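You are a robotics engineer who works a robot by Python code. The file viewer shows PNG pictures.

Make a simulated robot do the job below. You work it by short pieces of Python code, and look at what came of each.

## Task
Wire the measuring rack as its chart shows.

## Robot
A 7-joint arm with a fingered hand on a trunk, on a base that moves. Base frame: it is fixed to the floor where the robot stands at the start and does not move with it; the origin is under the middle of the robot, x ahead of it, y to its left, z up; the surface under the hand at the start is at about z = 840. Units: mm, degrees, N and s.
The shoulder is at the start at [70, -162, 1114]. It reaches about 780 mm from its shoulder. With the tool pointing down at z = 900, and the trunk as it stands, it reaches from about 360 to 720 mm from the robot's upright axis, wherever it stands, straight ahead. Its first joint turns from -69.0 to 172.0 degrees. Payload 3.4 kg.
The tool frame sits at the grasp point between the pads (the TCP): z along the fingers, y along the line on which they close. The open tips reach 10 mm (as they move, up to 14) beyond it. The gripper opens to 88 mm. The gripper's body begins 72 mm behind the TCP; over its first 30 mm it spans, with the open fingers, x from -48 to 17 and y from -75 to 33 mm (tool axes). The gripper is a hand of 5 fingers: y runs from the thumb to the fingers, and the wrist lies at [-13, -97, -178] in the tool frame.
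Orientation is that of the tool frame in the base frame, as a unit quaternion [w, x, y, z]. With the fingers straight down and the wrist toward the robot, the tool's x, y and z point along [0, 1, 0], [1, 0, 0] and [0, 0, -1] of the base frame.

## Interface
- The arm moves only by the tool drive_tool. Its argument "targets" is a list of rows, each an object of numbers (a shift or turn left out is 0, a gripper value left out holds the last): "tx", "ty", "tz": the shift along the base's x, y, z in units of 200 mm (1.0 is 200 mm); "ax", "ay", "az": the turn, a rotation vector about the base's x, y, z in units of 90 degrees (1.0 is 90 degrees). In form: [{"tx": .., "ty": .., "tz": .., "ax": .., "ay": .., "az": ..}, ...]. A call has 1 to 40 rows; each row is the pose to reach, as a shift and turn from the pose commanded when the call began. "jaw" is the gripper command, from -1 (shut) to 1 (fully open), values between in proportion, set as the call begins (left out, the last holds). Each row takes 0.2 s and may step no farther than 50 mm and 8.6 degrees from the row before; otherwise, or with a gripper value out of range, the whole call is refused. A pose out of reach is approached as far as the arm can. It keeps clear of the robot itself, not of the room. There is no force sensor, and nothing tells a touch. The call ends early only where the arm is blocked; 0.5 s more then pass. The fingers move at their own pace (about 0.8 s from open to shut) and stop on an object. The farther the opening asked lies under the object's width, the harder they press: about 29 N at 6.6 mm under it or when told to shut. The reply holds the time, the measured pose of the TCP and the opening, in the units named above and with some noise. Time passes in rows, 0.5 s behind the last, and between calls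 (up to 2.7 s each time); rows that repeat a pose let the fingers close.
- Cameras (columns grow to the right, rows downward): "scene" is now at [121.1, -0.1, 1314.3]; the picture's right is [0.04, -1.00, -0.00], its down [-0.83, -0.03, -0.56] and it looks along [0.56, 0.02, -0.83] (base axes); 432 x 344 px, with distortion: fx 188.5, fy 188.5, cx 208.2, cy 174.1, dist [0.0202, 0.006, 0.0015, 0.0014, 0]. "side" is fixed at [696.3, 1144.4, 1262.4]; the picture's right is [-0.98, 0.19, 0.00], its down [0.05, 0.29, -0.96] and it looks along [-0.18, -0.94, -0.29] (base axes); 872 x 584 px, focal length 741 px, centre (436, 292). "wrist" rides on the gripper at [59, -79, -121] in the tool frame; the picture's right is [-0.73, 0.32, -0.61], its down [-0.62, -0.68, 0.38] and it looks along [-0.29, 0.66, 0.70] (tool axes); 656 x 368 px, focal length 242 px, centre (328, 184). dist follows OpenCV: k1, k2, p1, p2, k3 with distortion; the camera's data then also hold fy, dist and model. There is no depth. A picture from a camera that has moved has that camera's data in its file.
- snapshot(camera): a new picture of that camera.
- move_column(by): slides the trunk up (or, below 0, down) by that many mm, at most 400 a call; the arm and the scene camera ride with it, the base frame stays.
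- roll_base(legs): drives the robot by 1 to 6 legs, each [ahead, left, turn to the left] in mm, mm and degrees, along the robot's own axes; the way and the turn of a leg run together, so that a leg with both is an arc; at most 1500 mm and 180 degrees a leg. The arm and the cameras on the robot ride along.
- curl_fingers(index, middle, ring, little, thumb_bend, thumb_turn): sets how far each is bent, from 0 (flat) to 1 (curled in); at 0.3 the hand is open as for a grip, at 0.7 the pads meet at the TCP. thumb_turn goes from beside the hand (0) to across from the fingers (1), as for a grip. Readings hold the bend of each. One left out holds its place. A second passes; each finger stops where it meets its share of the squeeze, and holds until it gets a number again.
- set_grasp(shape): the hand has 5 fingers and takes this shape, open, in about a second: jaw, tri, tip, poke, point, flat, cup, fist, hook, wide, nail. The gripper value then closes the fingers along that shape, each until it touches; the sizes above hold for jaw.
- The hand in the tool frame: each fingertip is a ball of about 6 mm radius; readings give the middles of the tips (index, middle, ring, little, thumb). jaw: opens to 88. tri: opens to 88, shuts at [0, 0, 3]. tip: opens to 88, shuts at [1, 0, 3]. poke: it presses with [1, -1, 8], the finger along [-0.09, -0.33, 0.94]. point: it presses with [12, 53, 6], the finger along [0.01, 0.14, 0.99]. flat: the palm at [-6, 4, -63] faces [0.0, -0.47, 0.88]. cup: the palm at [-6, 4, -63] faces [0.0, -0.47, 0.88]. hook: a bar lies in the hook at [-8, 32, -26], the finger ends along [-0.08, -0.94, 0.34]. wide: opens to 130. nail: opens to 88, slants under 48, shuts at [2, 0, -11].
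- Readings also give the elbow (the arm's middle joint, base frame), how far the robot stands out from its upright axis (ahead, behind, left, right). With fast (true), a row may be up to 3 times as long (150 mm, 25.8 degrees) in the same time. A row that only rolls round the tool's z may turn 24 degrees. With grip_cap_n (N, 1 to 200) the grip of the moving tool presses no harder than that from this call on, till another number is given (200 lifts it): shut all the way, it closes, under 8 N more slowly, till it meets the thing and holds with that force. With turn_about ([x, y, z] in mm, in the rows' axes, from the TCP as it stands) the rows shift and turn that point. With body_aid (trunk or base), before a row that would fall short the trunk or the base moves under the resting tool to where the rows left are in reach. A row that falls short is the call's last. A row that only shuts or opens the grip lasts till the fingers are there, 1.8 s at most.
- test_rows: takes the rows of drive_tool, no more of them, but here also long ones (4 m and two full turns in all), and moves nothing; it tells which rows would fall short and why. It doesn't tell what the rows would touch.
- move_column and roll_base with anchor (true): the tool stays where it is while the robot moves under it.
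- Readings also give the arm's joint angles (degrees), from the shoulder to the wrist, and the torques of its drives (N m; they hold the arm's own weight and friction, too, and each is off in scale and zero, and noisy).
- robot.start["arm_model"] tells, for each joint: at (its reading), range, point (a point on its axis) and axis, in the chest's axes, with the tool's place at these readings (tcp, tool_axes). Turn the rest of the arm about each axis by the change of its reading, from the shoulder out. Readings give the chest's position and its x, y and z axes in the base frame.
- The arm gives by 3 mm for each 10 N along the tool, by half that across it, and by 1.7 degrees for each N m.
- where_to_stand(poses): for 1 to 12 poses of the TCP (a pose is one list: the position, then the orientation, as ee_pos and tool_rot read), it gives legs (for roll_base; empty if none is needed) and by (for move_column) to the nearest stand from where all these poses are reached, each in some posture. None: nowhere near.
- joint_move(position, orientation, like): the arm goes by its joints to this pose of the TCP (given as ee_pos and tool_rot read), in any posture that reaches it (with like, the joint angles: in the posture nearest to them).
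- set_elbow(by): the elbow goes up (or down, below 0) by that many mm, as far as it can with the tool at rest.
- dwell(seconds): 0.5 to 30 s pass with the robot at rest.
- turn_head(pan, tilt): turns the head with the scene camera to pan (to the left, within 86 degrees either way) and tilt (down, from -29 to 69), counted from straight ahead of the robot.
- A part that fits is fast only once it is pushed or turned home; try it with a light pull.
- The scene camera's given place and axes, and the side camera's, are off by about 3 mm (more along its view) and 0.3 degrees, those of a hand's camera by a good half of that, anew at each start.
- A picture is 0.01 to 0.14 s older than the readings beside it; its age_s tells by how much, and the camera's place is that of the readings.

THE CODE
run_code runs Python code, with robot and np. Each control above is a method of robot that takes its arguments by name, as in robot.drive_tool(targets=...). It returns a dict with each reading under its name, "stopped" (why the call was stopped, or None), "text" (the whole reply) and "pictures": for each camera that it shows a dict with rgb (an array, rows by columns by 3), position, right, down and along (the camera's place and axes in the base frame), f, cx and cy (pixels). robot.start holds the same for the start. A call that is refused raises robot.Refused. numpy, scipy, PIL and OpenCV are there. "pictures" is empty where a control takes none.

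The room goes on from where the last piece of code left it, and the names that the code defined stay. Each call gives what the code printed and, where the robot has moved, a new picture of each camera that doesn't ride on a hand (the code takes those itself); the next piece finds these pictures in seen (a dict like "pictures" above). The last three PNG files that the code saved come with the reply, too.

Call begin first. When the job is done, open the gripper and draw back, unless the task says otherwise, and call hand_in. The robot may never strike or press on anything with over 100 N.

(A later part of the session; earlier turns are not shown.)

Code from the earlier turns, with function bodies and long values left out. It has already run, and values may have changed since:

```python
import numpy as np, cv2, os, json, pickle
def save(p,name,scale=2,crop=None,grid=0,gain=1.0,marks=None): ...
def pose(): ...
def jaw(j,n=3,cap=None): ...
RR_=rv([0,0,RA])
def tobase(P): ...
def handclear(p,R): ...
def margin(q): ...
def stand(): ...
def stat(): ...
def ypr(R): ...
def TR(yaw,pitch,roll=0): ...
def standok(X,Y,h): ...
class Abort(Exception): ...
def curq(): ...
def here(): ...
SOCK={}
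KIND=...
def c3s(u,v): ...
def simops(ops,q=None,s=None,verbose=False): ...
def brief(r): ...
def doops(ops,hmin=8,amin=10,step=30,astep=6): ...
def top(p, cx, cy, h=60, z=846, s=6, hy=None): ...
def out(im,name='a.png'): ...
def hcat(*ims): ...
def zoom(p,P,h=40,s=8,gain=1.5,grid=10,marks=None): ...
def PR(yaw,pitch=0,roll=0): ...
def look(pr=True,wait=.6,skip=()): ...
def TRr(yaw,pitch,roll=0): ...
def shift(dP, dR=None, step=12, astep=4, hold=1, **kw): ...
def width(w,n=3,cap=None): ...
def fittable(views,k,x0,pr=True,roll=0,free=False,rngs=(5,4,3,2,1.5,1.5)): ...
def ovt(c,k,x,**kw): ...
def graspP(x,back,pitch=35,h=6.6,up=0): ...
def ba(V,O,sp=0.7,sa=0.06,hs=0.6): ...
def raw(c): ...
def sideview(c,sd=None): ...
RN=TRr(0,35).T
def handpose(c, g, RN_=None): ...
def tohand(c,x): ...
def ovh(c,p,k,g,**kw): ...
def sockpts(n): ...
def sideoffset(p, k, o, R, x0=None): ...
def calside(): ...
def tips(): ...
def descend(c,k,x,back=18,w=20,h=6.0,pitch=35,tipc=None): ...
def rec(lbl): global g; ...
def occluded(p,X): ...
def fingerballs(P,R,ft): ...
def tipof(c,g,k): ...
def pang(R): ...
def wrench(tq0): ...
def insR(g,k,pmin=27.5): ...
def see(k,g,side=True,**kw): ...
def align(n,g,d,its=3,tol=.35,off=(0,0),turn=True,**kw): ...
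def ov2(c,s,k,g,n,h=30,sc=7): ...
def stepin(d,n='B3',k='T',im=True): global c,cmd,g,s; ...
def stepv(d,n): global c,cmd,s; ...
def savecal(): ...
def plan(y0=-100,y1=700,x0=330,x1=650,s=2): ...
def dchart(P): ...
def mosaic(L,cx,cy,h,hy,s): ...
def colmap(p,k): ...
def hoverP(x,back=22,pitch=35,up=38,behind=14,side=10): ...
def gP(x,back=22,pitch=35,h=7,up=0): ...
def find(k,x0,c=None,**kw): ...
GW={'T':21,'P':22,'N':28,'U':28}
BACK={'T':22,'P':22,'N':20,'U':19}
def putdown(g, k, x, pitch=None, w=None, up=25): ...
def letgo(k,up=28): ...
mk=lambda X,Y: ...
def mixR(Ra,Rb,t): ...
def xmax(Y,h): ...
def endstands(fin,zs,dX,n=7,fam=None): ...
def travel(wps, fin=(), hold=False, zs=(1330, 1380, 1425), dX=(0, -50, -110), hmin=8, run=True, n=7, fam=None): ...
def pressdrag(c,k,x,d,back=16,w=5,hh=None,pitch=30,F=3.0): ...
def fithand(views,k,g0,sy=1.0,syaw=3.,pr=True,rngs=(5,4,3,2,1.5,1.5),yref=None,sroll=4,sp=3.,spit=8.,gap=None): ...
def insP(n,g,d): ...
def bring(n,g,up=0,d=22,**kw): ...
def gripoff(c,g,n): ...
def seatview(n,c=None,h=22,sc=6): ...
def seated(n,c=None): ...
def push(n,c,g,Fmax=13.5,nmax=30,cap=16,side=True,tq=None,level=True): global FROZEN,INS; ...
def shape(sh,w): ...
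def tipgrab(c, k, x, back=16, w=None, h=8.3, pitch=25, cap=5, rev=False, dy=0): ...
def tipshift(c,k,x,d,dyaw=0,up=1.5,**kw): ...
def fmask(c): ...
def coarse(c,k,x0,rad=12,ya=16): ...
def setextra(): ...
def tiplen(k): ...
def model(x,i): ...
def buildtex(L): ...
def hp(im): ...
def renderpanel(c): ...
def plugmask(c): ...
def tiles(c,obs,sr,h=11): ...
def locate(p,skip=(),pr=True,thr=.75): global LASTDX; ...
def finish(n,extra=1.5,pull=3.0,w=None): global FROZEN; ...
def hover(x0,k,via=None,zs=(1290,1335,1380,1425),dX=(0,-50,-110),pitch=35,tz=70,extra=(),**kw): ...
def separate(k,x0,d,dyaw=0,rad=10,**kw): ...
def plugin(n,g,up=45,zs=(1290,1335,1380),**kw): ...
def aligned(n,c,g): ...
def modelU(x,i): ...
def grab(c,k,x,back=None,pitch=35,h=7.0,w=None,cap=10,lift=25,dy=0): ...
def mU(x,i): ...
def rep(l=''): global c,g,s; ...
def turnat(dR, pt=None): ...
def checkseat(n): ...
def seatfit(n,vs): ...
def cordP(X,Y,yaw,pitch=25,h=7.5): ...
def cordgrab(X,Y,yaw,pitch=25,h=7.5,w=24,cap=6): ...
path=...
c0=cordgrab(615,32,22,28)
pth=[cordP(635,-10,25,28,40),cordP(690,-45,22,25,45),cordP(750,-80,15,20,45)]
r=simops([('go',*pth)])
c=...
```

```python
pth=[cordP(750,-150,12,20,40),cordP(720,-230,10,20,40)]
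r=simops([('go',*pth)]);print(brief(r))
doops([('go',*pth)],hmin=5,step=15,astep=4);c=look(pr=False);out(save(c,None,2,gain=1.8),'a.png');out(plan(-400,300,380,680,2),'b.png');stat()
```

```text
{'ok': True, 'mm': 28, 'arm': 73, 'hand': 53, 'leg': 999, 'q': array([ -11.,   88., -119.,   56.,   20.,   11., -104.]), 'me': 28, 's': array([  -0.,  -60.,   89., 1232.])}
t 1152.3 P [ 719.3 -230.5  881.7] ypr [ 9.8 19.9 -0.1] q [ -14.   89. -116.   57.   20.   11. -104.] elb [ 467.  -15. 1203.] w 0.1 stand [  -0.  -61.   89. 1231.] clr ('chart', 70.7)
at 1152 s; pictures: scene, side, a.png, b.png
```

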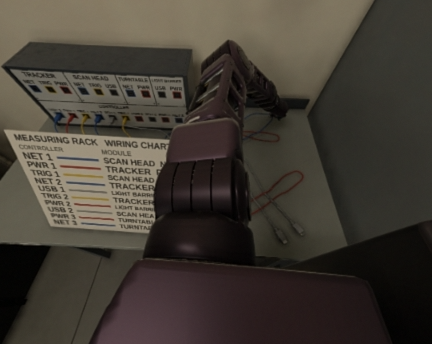

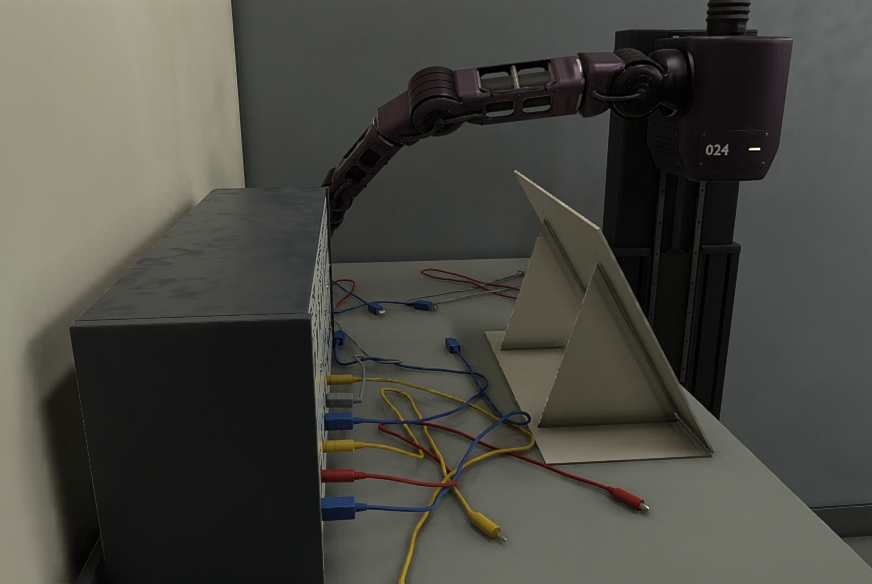

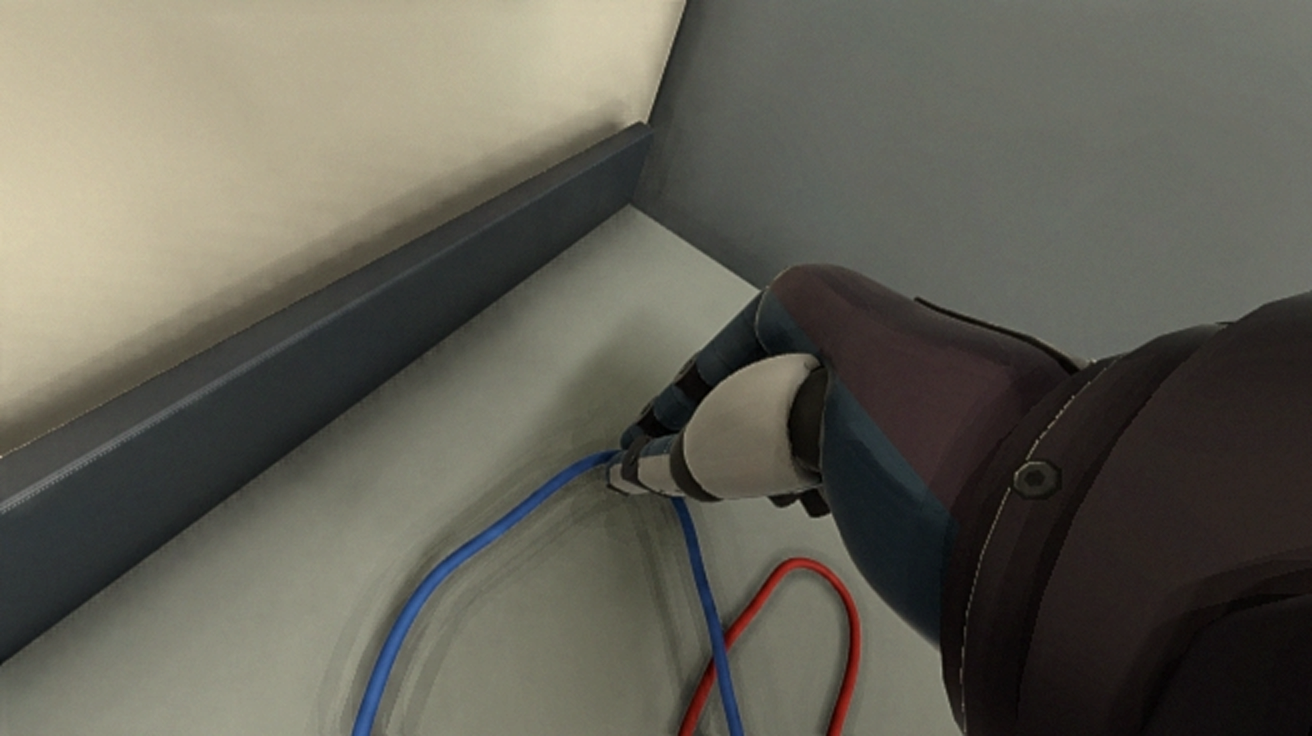

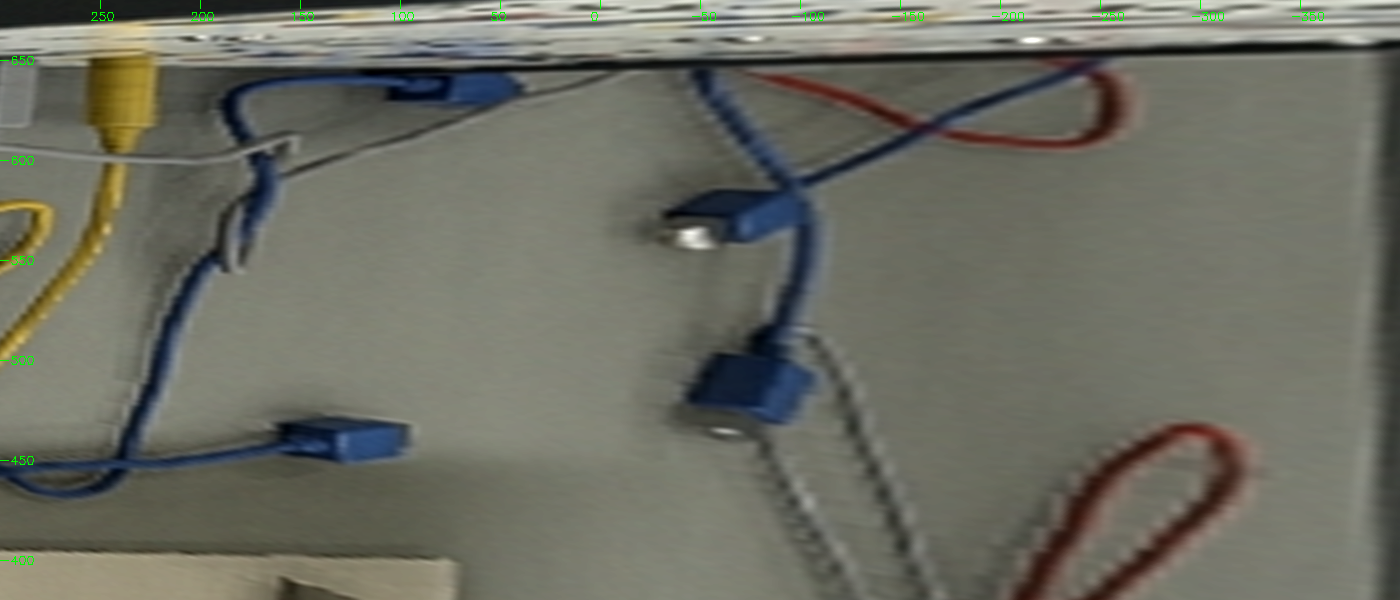

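```python
pth=[cordP(690,-300,10,20,35),cordP(690,-300,10,20,14)]
r=simops([('go',*pth)]);print(brief(r))
doops([('go',*pth)],hmin=5,step=15,astep=4);width(26,5);shift([0,0,50],step=10)
doops([('go',([660,-200,960],TR(15,10)),([610,-60,965],TR(25,5)))]);c=look(pr=False)
out(save(c,None,2,gain=1.8),'a.png');out(plan(-400,300,380,680,2),'b.png');stat()
```

```text
{'ok': True, 'mm': 14, 'arm': 70, 'hand': 28, 'leg': 999, 'q': array([ -32.,   78., -109.,   52.,   75.,   13., -152.]), 'me': 20, 's': array([  -0.,  -61.,   89., 1231.])}
t 1161.7 P [608.7 -60.7 962.9] ypr [25.2  5.2  0.3] q [ -51.  129.  -75.  106.   52.    4. -149.] elb [ 418.  145. 1333.] w 28.8 stand [  -2.  -60.   89. 1230.] clr ('rack', 98.1)
at 1162 s; pictures: scene, side, a.png, b.png
```

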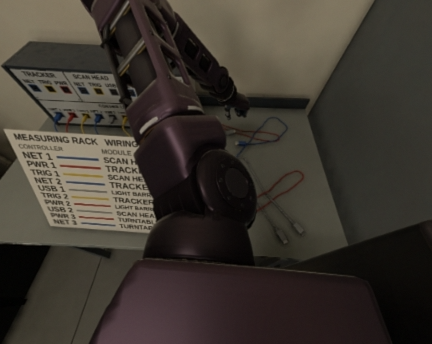

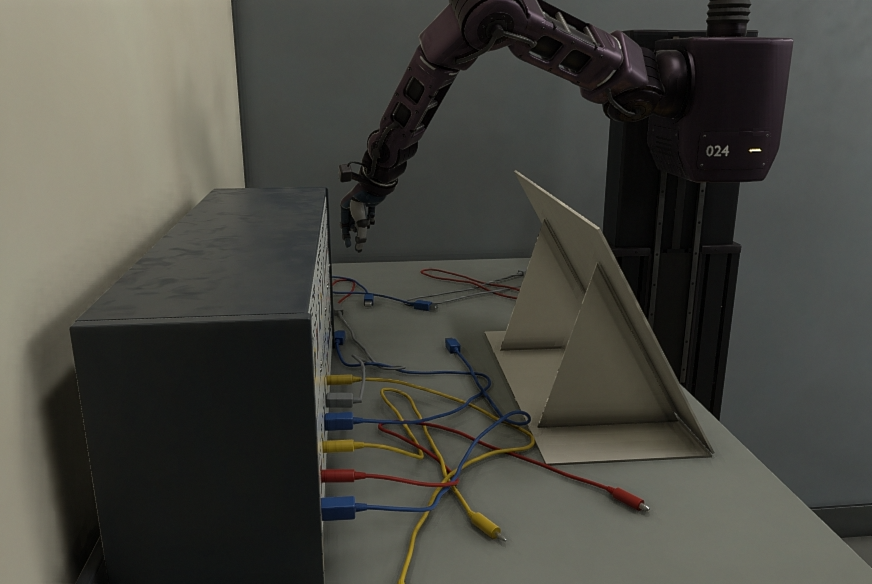

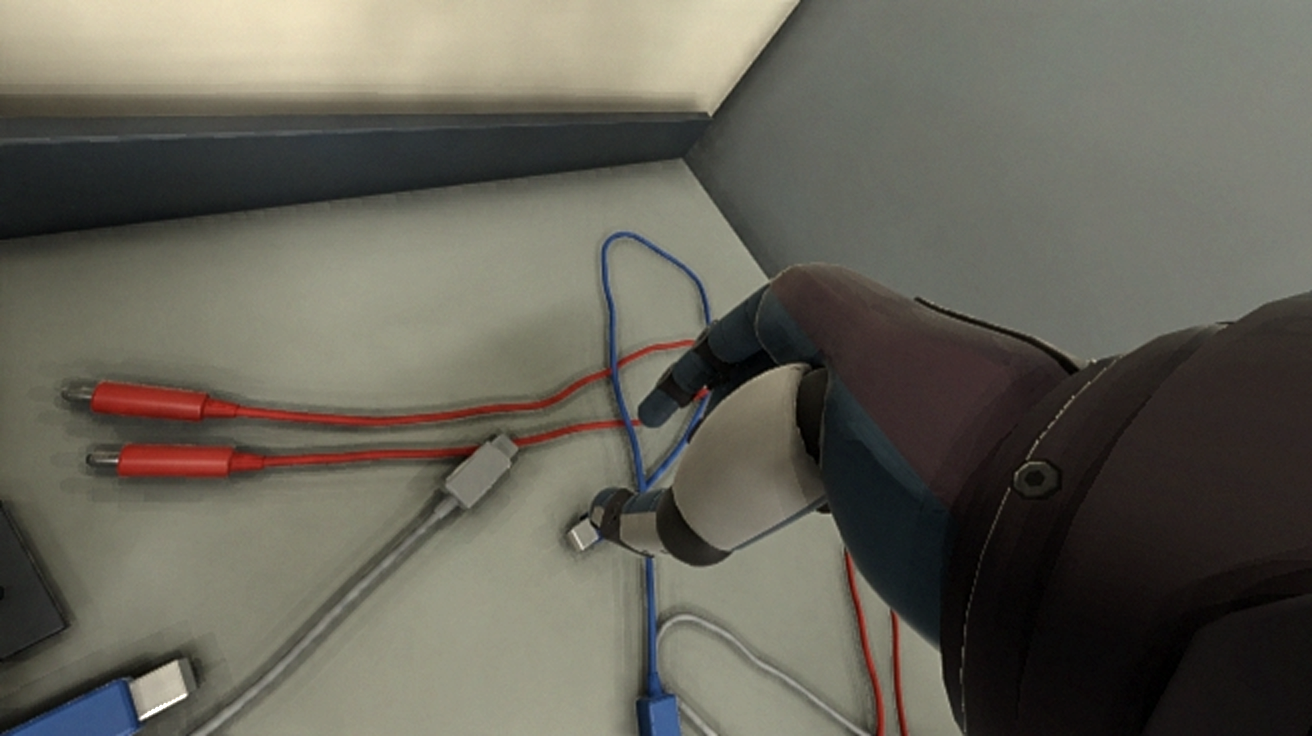

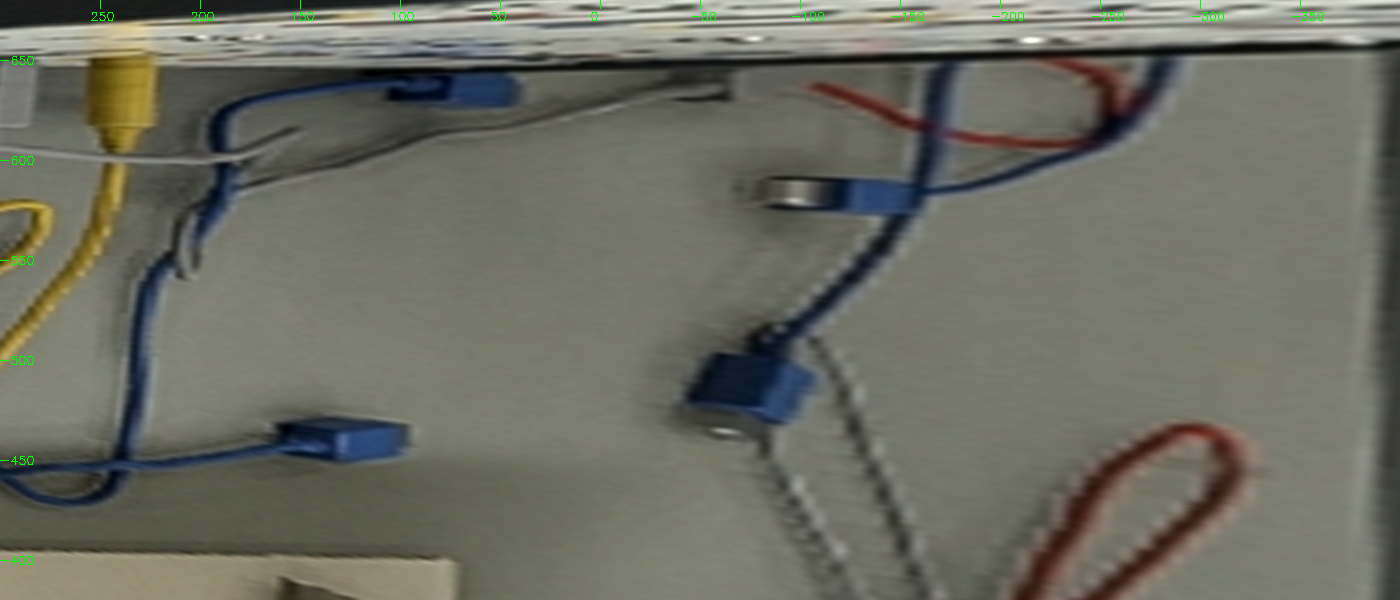

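```python
src='''
def route(wps,fin=(),hold=False,zs=(1230,1290,1335,1380,1425),dX=(0,-50,-110),hmin=8,run=True,T=30,n=10,seed=0,stands=None,good=20):
    import time
    rng=np.random.default_rng(seed);wps=list(wps);fin=list(fin);s=stand();P0,R0=here();Pw,Rw=wps[0];a0=ypr(R0);aw=ypr(Rw)
    E=stands or [e[1:] for e in endstands(wps[-1:]+fin,zs,dX,n)];res=[];t0=time.time();m0=margin(curq()).min()
    if not E: raise Abort('no stand')
    while time.time()-t0<T:
        X,Y,z=E[rng.integers(len(E))]
        if abs(z-s[3])<20: z=s[3]
        Xm=min(X,s[0],*[xmax(y,90) or 25 for y in np.linspace(s[1],Y,8)]) if max(Y,s[1])>480 or min(Y,s[1])<-100 else rng.choice([X,s[0]])
        def via(t,dy=0):
            sp=.4 if hold else 1;P=P0+(Pw-P0)*t+rng.uniform(-1,1,3)*[50*sp,90*sp,0];P[2]=max(P0[2],Pw[2])+rng.uniform(0,50*sp);P[1]=P0[1]+dy+rng.uniform(-90,90)*sp
            a=a0+(aw-a0)*t+rng.uniform(-1,1,3)*[25,15,12]*sp;return P,TR(*a)
        dT=Pw[1]-P0[1];dY=Y-s[1];ops=[];f=rng.random();u=rng.choice([0,.5,1]);a=(dY-dT)
        # u: share of the relative shift done first
        fa=rng.choice([0,1]);y=s[1]
        if rng.random()<.5: ops.append(('go',via(rng.uniform(0,.6))))
        zf=rng.choice([0,1])
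        if z!=s[3] and (z>s[3] or zf): ops.append(('acol',z))
        y1=s[1]+a*u*fa
        if abs(Xm-s[0])>8 or abs(y1-y)>8: ops.append(('anchor',Xm,y1));y=y1
        dyv=-a*u*(1-fa)
        if rng.random()<.7 or dyv: ops.append(('go',via(rng.uniform(.3,1),dyv)))
        y2=y+dT-dyv if rng.random()<.6 else Y
        if abs(y2-y)>8: ops.append(('base',Xm,y2))
        if abs(Y-y2)>8 or abs(X-Xm)>8: ops.append(('anchor',X,Y))
        if not all(standok(o[1],o[2],90) for o in ops if o[0] in('base','anchor')): continue
        ops.append(('go',wps[0]))
        if z<s[3] and not zf: ops.append(('acol',z))
        if len(wps)>1: ops.append(('go',*wps[1:]))
        r=simops(ops)
        if not r['ok'] or r['hand']<hmin or r['leg']<35 or r['arm']<12 or r['mm']<min(3,m0): continue
        r2=simops([('go',*fin)],q=r['q'],s=r['s']) if fin else r
        if not r2['ok'] or r2['arm']<10: continue
        ty=r['trace'][:,1];lo=min([P0[1]]+[w[0][1] for w in wps]);hi=max([P0[1]]+[w[0][1] for w in wps]);ex=max(0,lo-ty.min(),ty.max()-hi)
        sc=min(99 if r['mm']>=m0-1 else r['mm']*2+2,r['arm']/1.5,r2['arm']/1.3,r2['mm']+3,24)+.3*min(r2['me'],abs(r2['q'][5]),30)-abs(dY)/200-len(ops)*.5-(ex/6 if hold else 0)
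        res.append((sc,ops,r,r2,ex))
        if len(res)>=12 and max(a[0] for a in res)>good: break
    if not res: raise Abort('no route')
    res.sort(key=lambda a:-a[0]);sc,ops,r,r2,ex=res[0]
    print('route',len(res),round(sc,1),[o[0] for o in ops],r['s'],'mm',r['mm'],r2['mm'],'arm',r['arm'],r2['arm'],'hand',r['hand'],'ex',round(ex),'q',r2['q'])
    if run: doops(ops,hmin=hmin-3,**(dict(step=20,astep=5) if hold else {}))
    return ops
'''
open('lib37.py','w').write(src);exec(src)
shape('nail',GW['N'])
x0=[460,116,-88];P,R=hoverP(x0,BACK['N'],up=45)
ops=route([(P+[0,0,70],R),(P,R)],[gP(x0,BACK['N'])],run=False,T=50);print(brief(simops(ops,verbose=True)))
```

```text
route 12 26.7 ['go', 'acol', 'base', 'anchor', 'go', 'go'] [  25.  172.   89. 1290.] mm 12 23 arm 36 47 hand 30 ex 68 q [ -16.   83.  -68.   77.  138.  -58. -132.]
   go True [ 567.  -17. 1004.] [ -23.  135.  -75.  129.   39.  -39. -148.] 12 48 56
   acol True [ 567.  -17. 1004.] [ -26.  122.  -69.  124.   38.  -47. -146.] 12 48 56
   base True [ 567.  215. 1004.] [ -26.  122.  -69.  124.   38.  -47. -146.] 12 45 56
   anchor True [ 567.  215. 1004.] [ -25.  122.  -68.  130.   37.  -52. -143.] 12 45 56
   go True [449. 146. 951.] [ -16.  106.  -74.  101.  147.  -53. -135.] 12 36 49
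   go True [449. 146. 881.] [ -17.   93.  -69.   89.  141.  -55. -130.] 12 36 30
{'ok': True, 'mm': 12, 'arm': 36, 'hand': 30, 'leg': 136, 'q': array([ -17.,   93.,  -69.,   89.,  141.,  -55., -130.]), 'me': 23, 's': array([  25.,  172.,   89., 1290.])}
at 1165 s; pictures: scene, side
```

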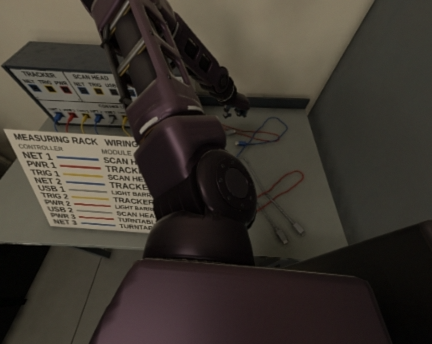

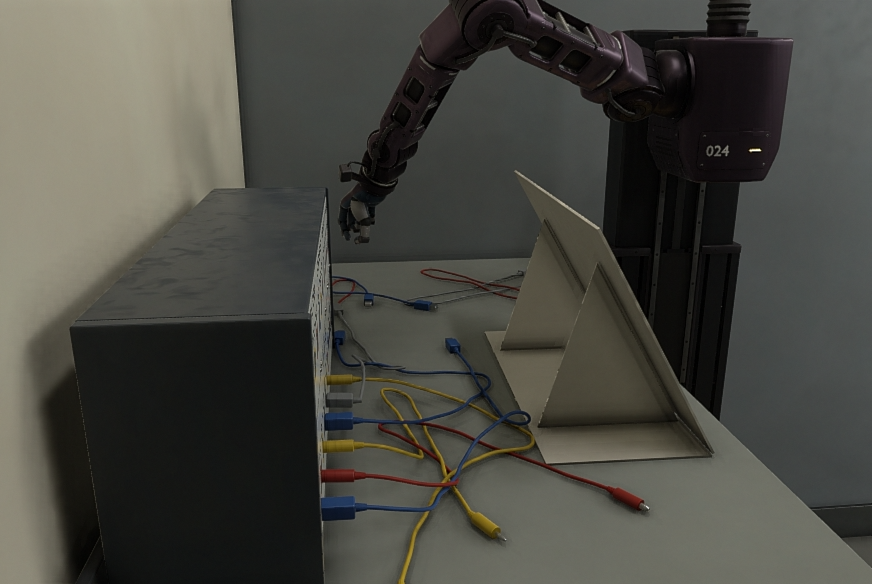

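```python
doops(ops);c,x=find('N',x0,rad=14,ya=20);out(hcat(ovt(c,'N',x,h=50,s=6,gain=2),top(c,470,120,h=60,hy=80,s=5)));stat()
```

```text
found [462.1 127.9 845.5 -82.3  -0.    0. ] score 0.9
t 1178.4 P [448.  145.  880.4] ypr [-88.1  35.    0.1] q [ -20.   93.  -66.   90.  141.  -54. -130.] elb [ 492.  240. 1276.] w 26.0 stand [  24.  171.   89. 1289.] clr ('rack', 60.8)
at 1178 s; pictures: scene, side, a.png
```

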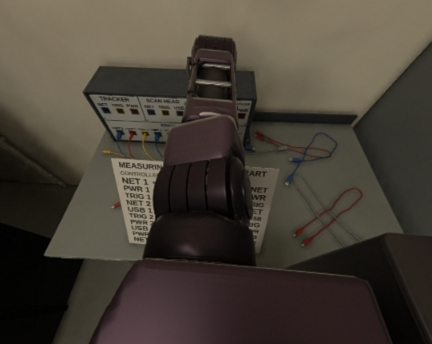

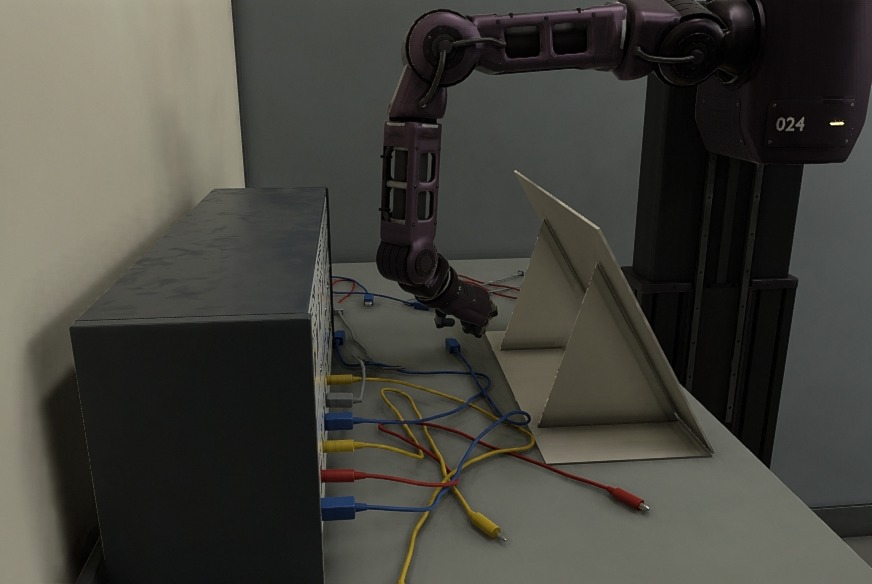

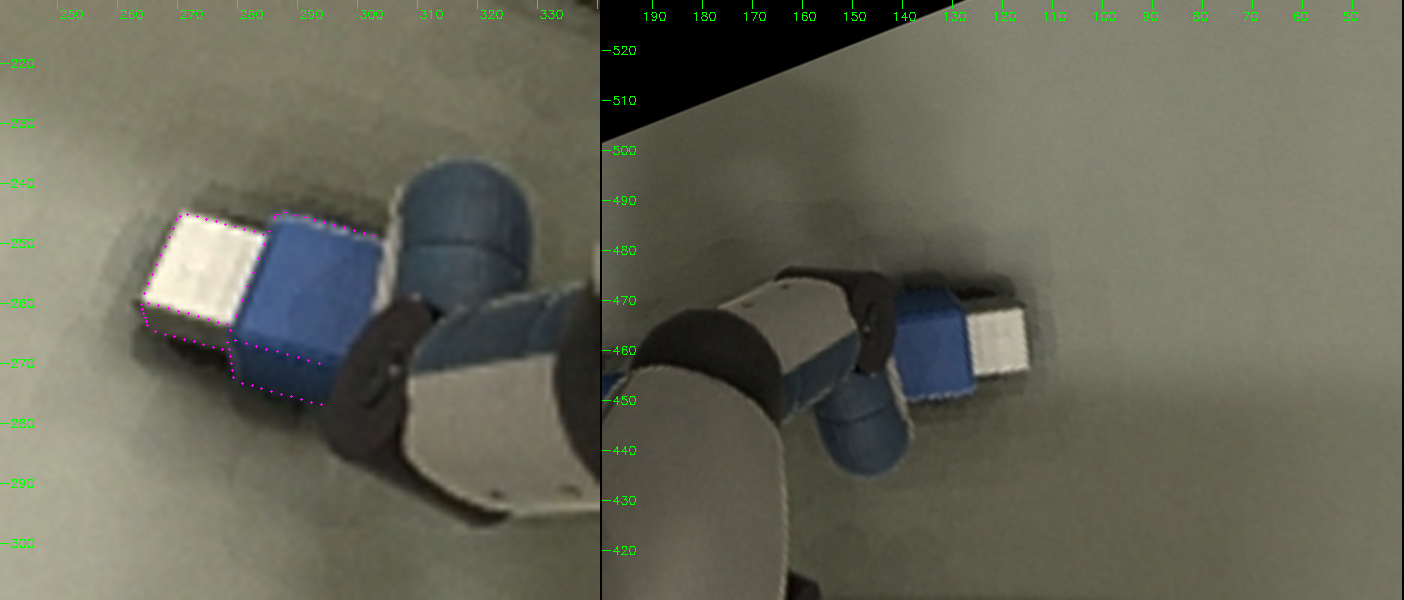

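```python
P,R=gP(x[[0,1,3]],21);print(handclear(tobase(P),R))
if handclear(tobase(P),R)['chart']>5:
    c,g,im=grab(c,'N',x);out(im);stat()
```

```text
{'chart': 15.1, 'rack': 78.5, 'table': -3.7, 'back': 262.4, 'right': 584.2}
down err [ 2.6 -0.8 -2.2] F [-0.2 -0.2 -0.7]
hold [21.3 -1.9 -1.4  1.3  9.7 -3.1] (10.9, [2.6, 10.6, -9.7], [1.5, -14.7, -11.4])
t 1188.1 P [458.1 141.7 863.1] ypr [-82.3  35.   -0.4] q [ -19.   90.  -64.   86.  133.  -57. -128.] elb [ 495.  239. 1258.] w 10.9 stand [  24.  171.   89. 1289.] clr ('rack', 60.5)
at 1188 s; pictures: scene, side, a.png
```

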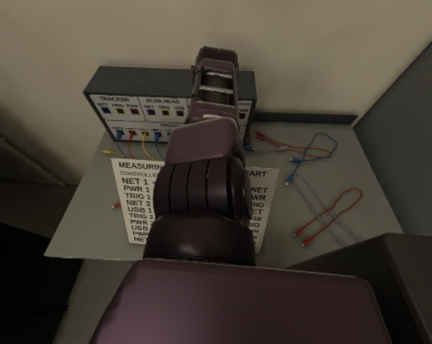

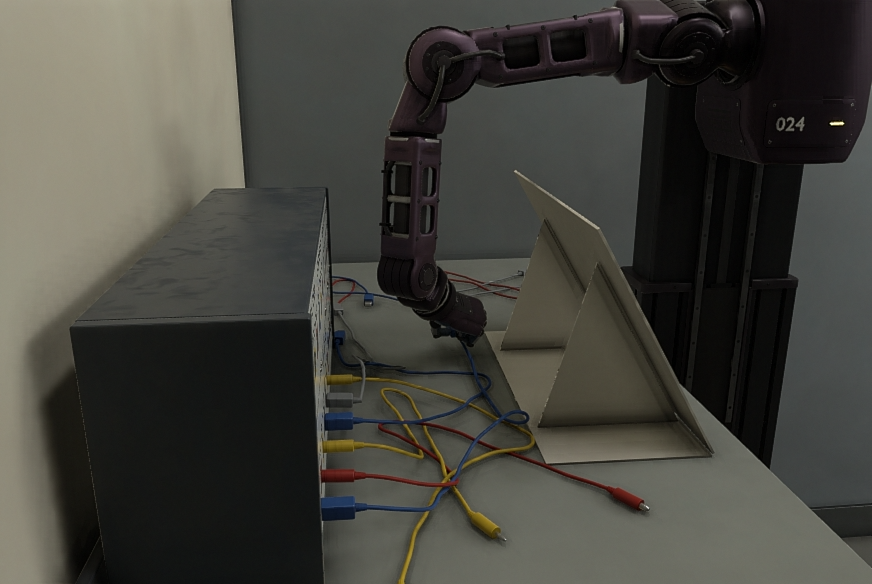

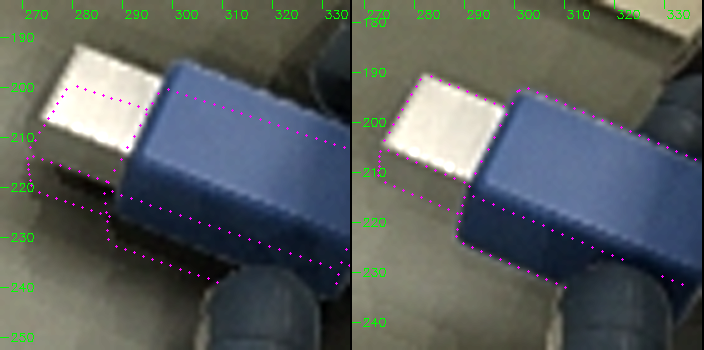

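```python
ops=[('go',([470,160,930],TR(-80,33)),([530,230,1000],TR(-20,30)),([550,280,1020],TR(0,28)))]
r=simops(ops,verbose=True);print(brief(r))
if r['ok'] and r['mm']>5 and r['hand']>8 and r['arm']>15:
    doops(ops,step=20,astep=5);c,s,g=see('N',g);print(g.round(1),tips());out(ov2(c,s,'N',g,'T4'),'a.png');out(save(s,None,3,(300,200,660,584),gain=1.4),'b.png');stat()
```

```text
go True [ 550.  280. 1020.] [ -25.  125.  -48.  123.   82.  -56. -140.] 21 52 48
{'ok': True, 'mm': 21, 'arm': 52, 'hand': 48, 'leg': 999, 'q': array([ -25.,  125.,  -48.,  123.,   82.,  -56., -140.]), 'me': 21, 's': array([  24.,  171.,   89., 1289.])}
[21.8 -2.1 -2.5  1.8 11.8  2. ] (10.8, [2.6, 10.6, -9.7], [1.5, -14.7, -11.4])
t 1193.4 P [ 549.6  280.7 1021. ] ypr [ 0.1 28.4  0.1] q [ -29.  128.  -47.  123.   82.  -52. -138.] elb [ 441.  337. 1433.] w 10.8 stand [  24.  171.   89. 1289.] clr ('chart', 60.6)
at 1193 s; pictures: scene, side, a.png, b.png
```

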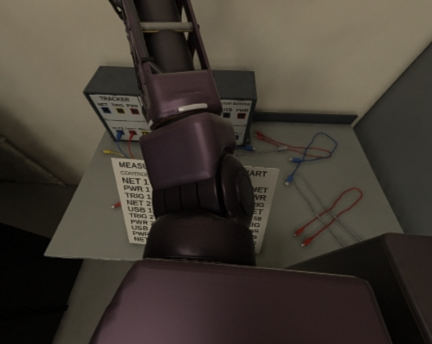

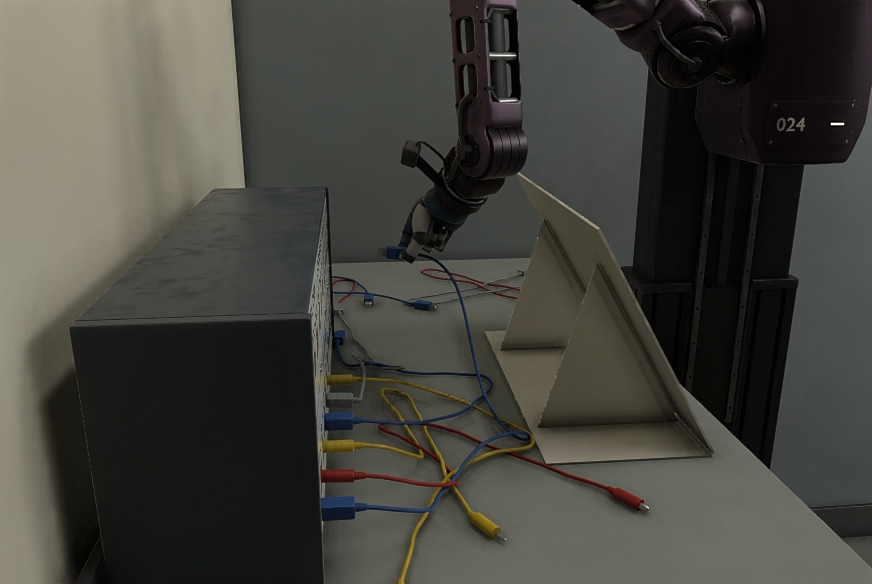

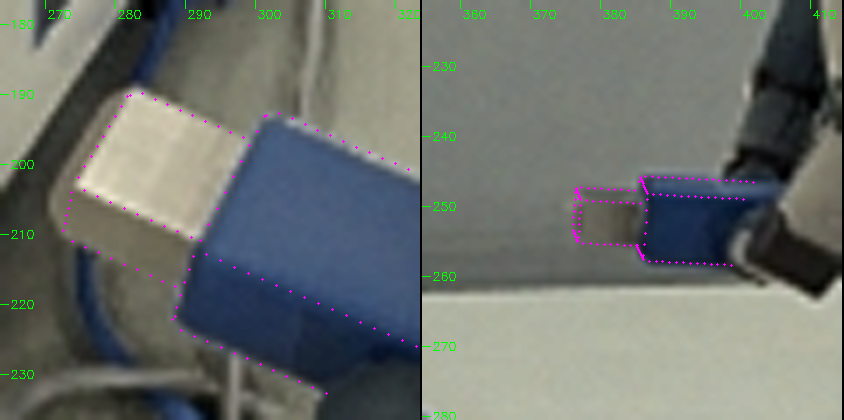

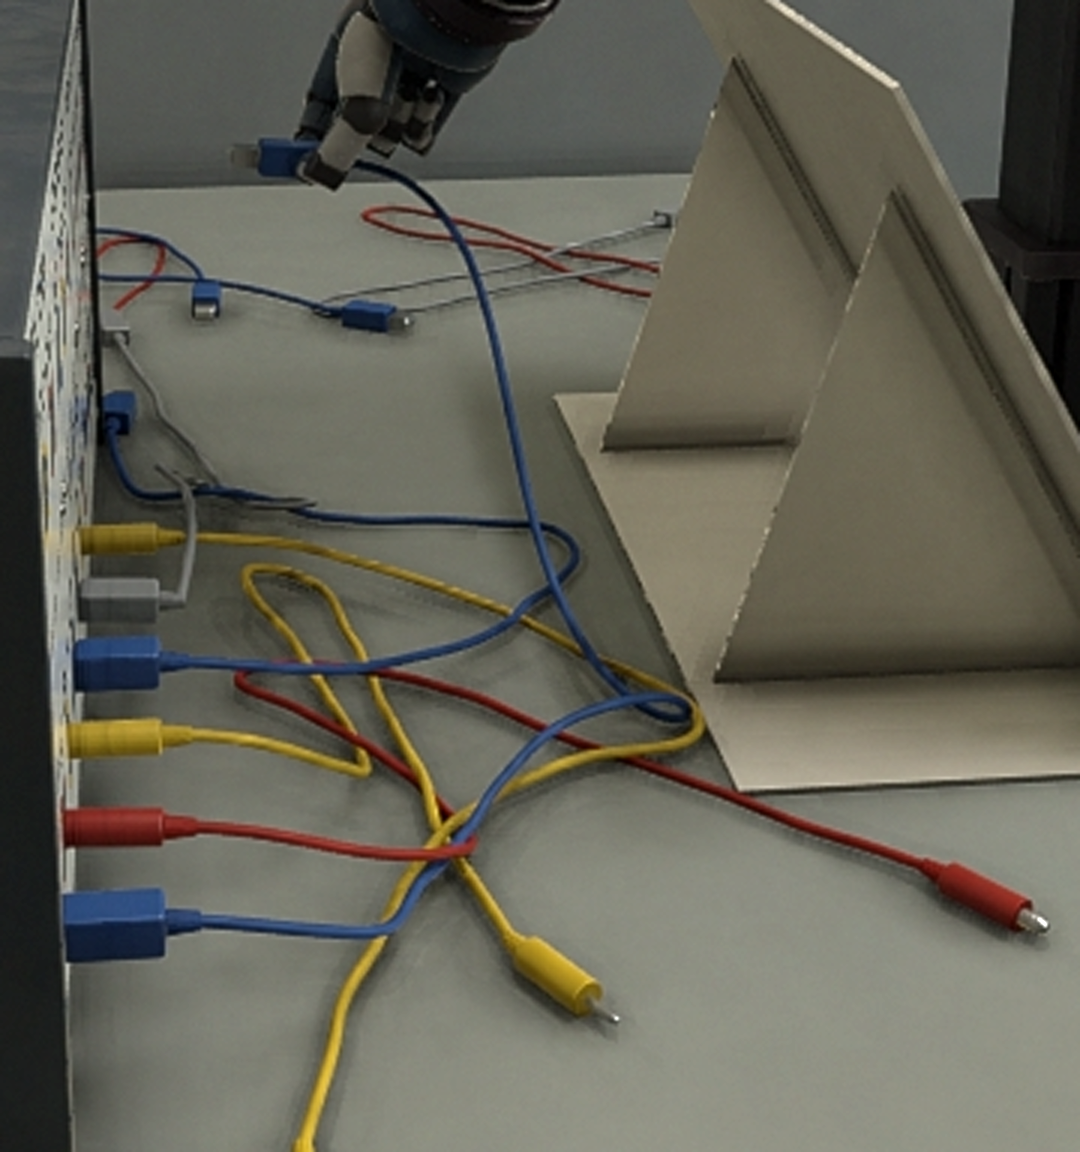

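```python
src='''
def bring(n,g,up=0,d=22,**kw):
    P,R=insP(n,g,d);a=([(P+[-8,0,up],R)]+([(P,R)] if up else []),[insP(n,g,-tiplen(KIND[n])-3)])
    try: travel(*a,hold=True,**kw)
    except Abort as e:
        if 'no travel' not in str(e): raise
        route(*a,hold=True,**kw)
'''
open('lib38.py','w').write(src);exec(src)
n='T4';bring(n,g,up=0,zs=(1335,1380,1425));c,s,g=see('N',g,rngs=(5,4,3,2,1.5));print(g.round(1),c['n'],(tipof(c,g,'N')-SOCK[n]).round(1),(c['P']-here()[0]).round(1));stat()
out(ov2(c,s,'N',g,n,h=40,sc=7),'a.png');out(save(c,None,2,gain=1.5),'b.png')
```

```text
travel D [  25.  478.   89. 1335.] mm 14 25 arm 66 74 hand 60 ex 0 q [ -41.  113.  -58.  103.   74.  -36. -141.]
[22.9 -1.4 -3.3 -0.3 15.6  3.1] 211 [-31.2  -0.6   3.3] [ 0.3 -0.8 -0.2]
t 1205.2 P [ 582.6  474.7 1001.8] ypr [-1.8 28.3 -2.7] q [ -39.  115.  -57.  115.   65.  -41. -128.] elb [ 472.  622. 1412.] w 9.9 stand [  24.  474.   89. 1333.] clr ('chart', 108.2)
at 1205 s; pictures: scene, side, a.png, b.png
```

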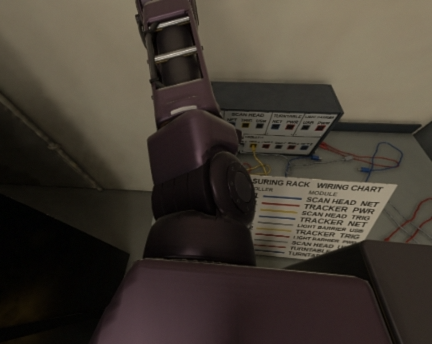

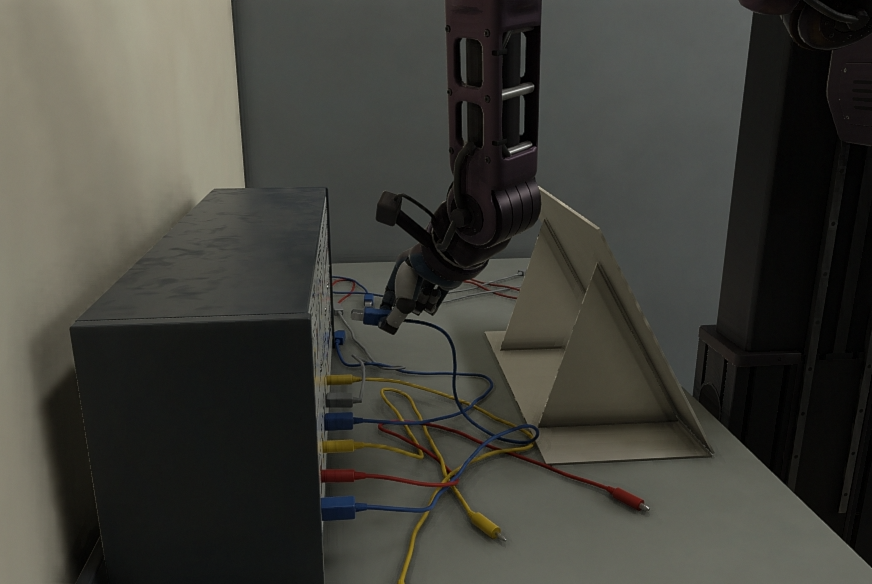

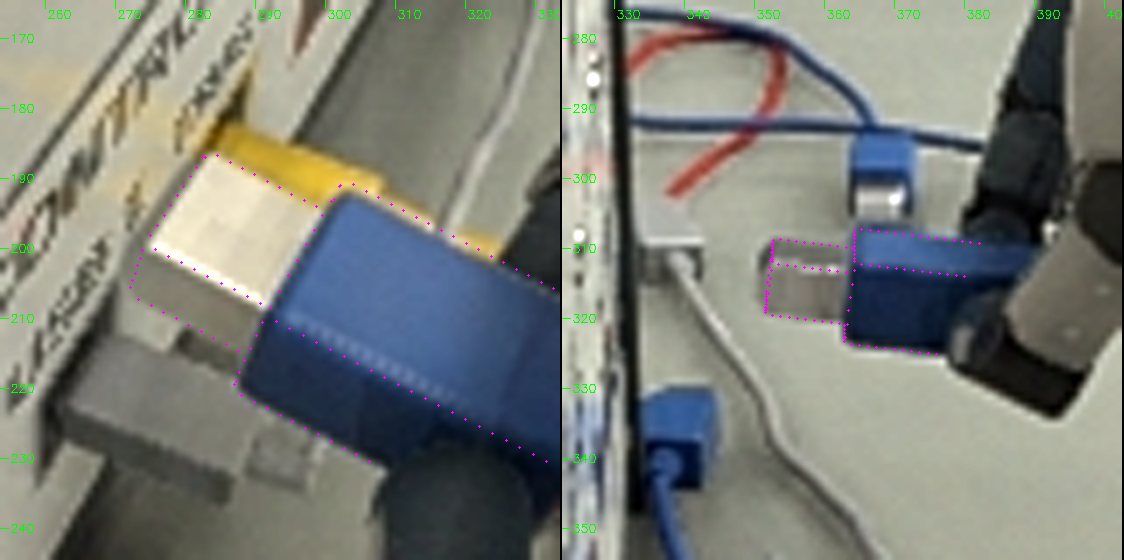

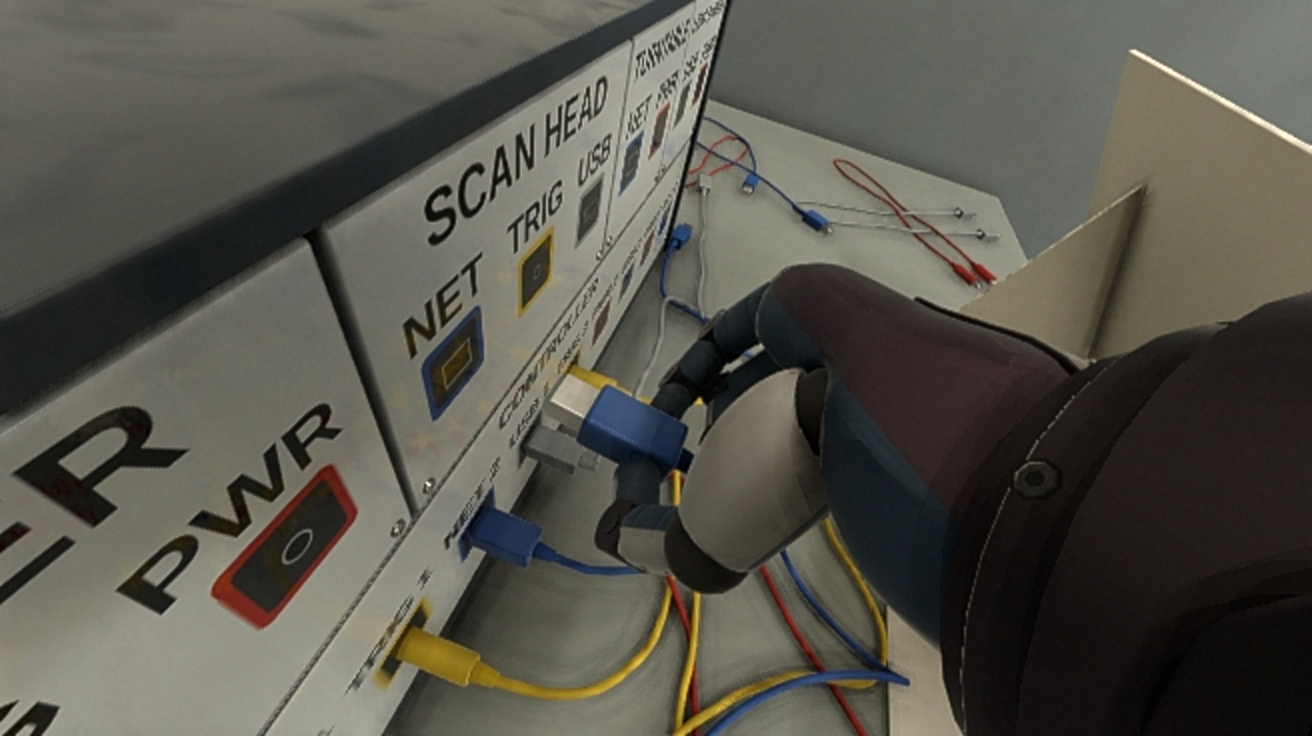

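```python
src='''
PMIN=[27.5]
def insR(g,k,pmin=None):
    pmin=pmin or PMIN[0];Rp=RN@PR(g[3],g[4],g[5] if k in 'NU' else 0);R=Rp.T
    a=ypr(RR_@R);yaw=np.clip(a[0],-3,12);pit=max(a[1],pmin+max(0,-yaw)*.6)
    return TRr(yaw,pit,a[2] if k in'NU' else 0)
'''
open('lib39.py','w').write(src);exec(src)
PMIN[0]=23;jaw(-1,2,cap=13)
c,s,g=align(n,g,12,its=2);c,s,g=align(n,g,3.2,its=4,turn=False)
out(ov2(c,s,'N',g,n,h=30,sc=10));print(aligned(n,c,g),tips(),handclear(*pose()))
```

```text
T4 tip [-11.8  -0.5   0.9] ang [1.  6.2 0.4] g [24.  -3.1 -4.4  4.  16.3  1.8] loc 147 cam gap 39.1
T4 tip [-2.6  0.   0.2] ang [ 0.8  7.1 -0.1] g [24.6 -2.9 -4.5  3.7 17.3  1.4] loc 107 cam gap 30.4
True (10.1, [5.2, 9.7, -9.6], [3.3, -15.1, -10.6]) {'chart': 142.3, 'rack': 34.7, 'table': 167.4, 'back': 208.2, 'right': 877.5}
at 1211 s; pictures: scene, side, a.png
```

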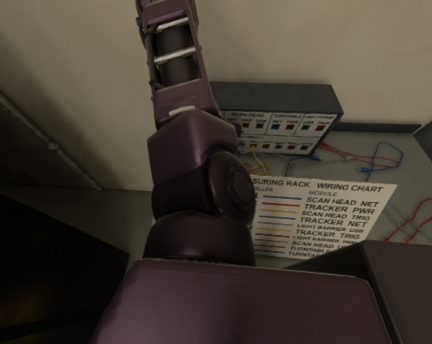

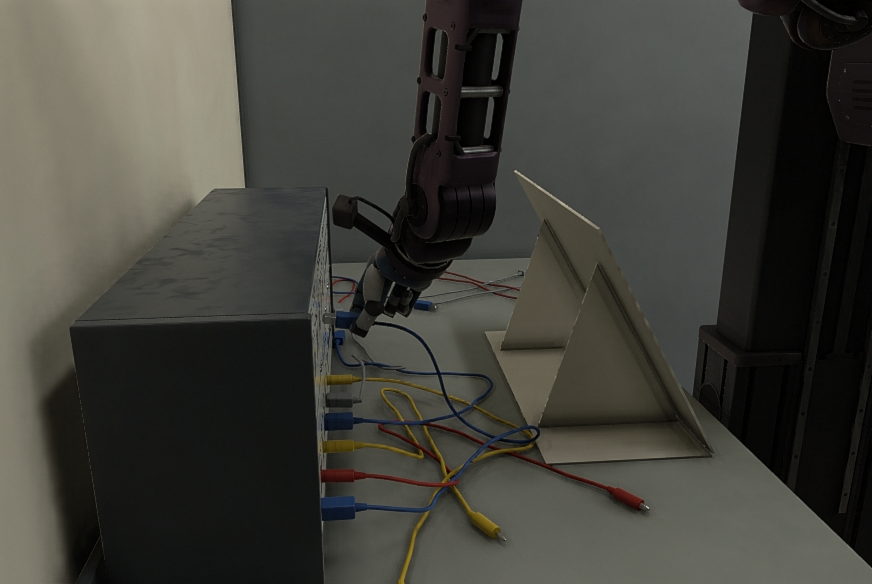

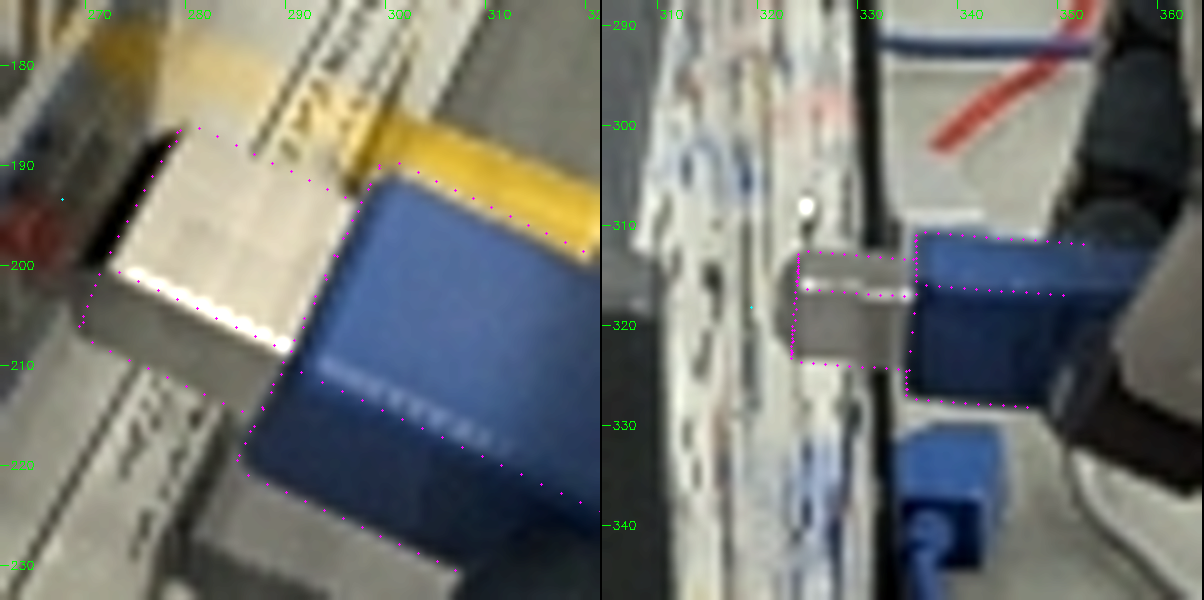

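```python
PMIN[0]=20.5;c,s,g=align(n,g,3.2,its=4,turn=True)
if aligned(n,c,g):
    c,s,g,res=push(n,c,g)
out(ov2(c,s,'N',g,n,h=30,sc=10))
```

```text
T4 tip [-3.5  0.4 -0. ] ang [-1.   5.5 -0.8] g [25.4 -1.6 -4.8  1.2 19.   2.3] loc 94 cam gap 25.4
-3.5(0,0,0) -2.9(0,0,-0) -0.5(0,-0,0) 0.6(0,-0,0) 3.5(1,-0,-0) 2.6(2,-1,-0) 3.1(2,-0,1) 3.8(4,-1,0) 4.5(5,-0,1) 5.9(5,-1,0) 7.6(6,-0,0) 8.4(7,1,0) 9.4(5,-1,0) 9.7(9,-1,0) 9.6(11,-1,0) 11.6(9,-0,1) 11.8(9,-1,1) 14.3(10,-1,1)
push: home F [ 9.9 -0.9  0.9] ang [-0.2  0.5  2.4] g [21.6 -2.1 -3.7  2.2 14.1  5.3] gap 4.6 fingers -20.0
at 1235 s; pictures: scene, side, a.png
```

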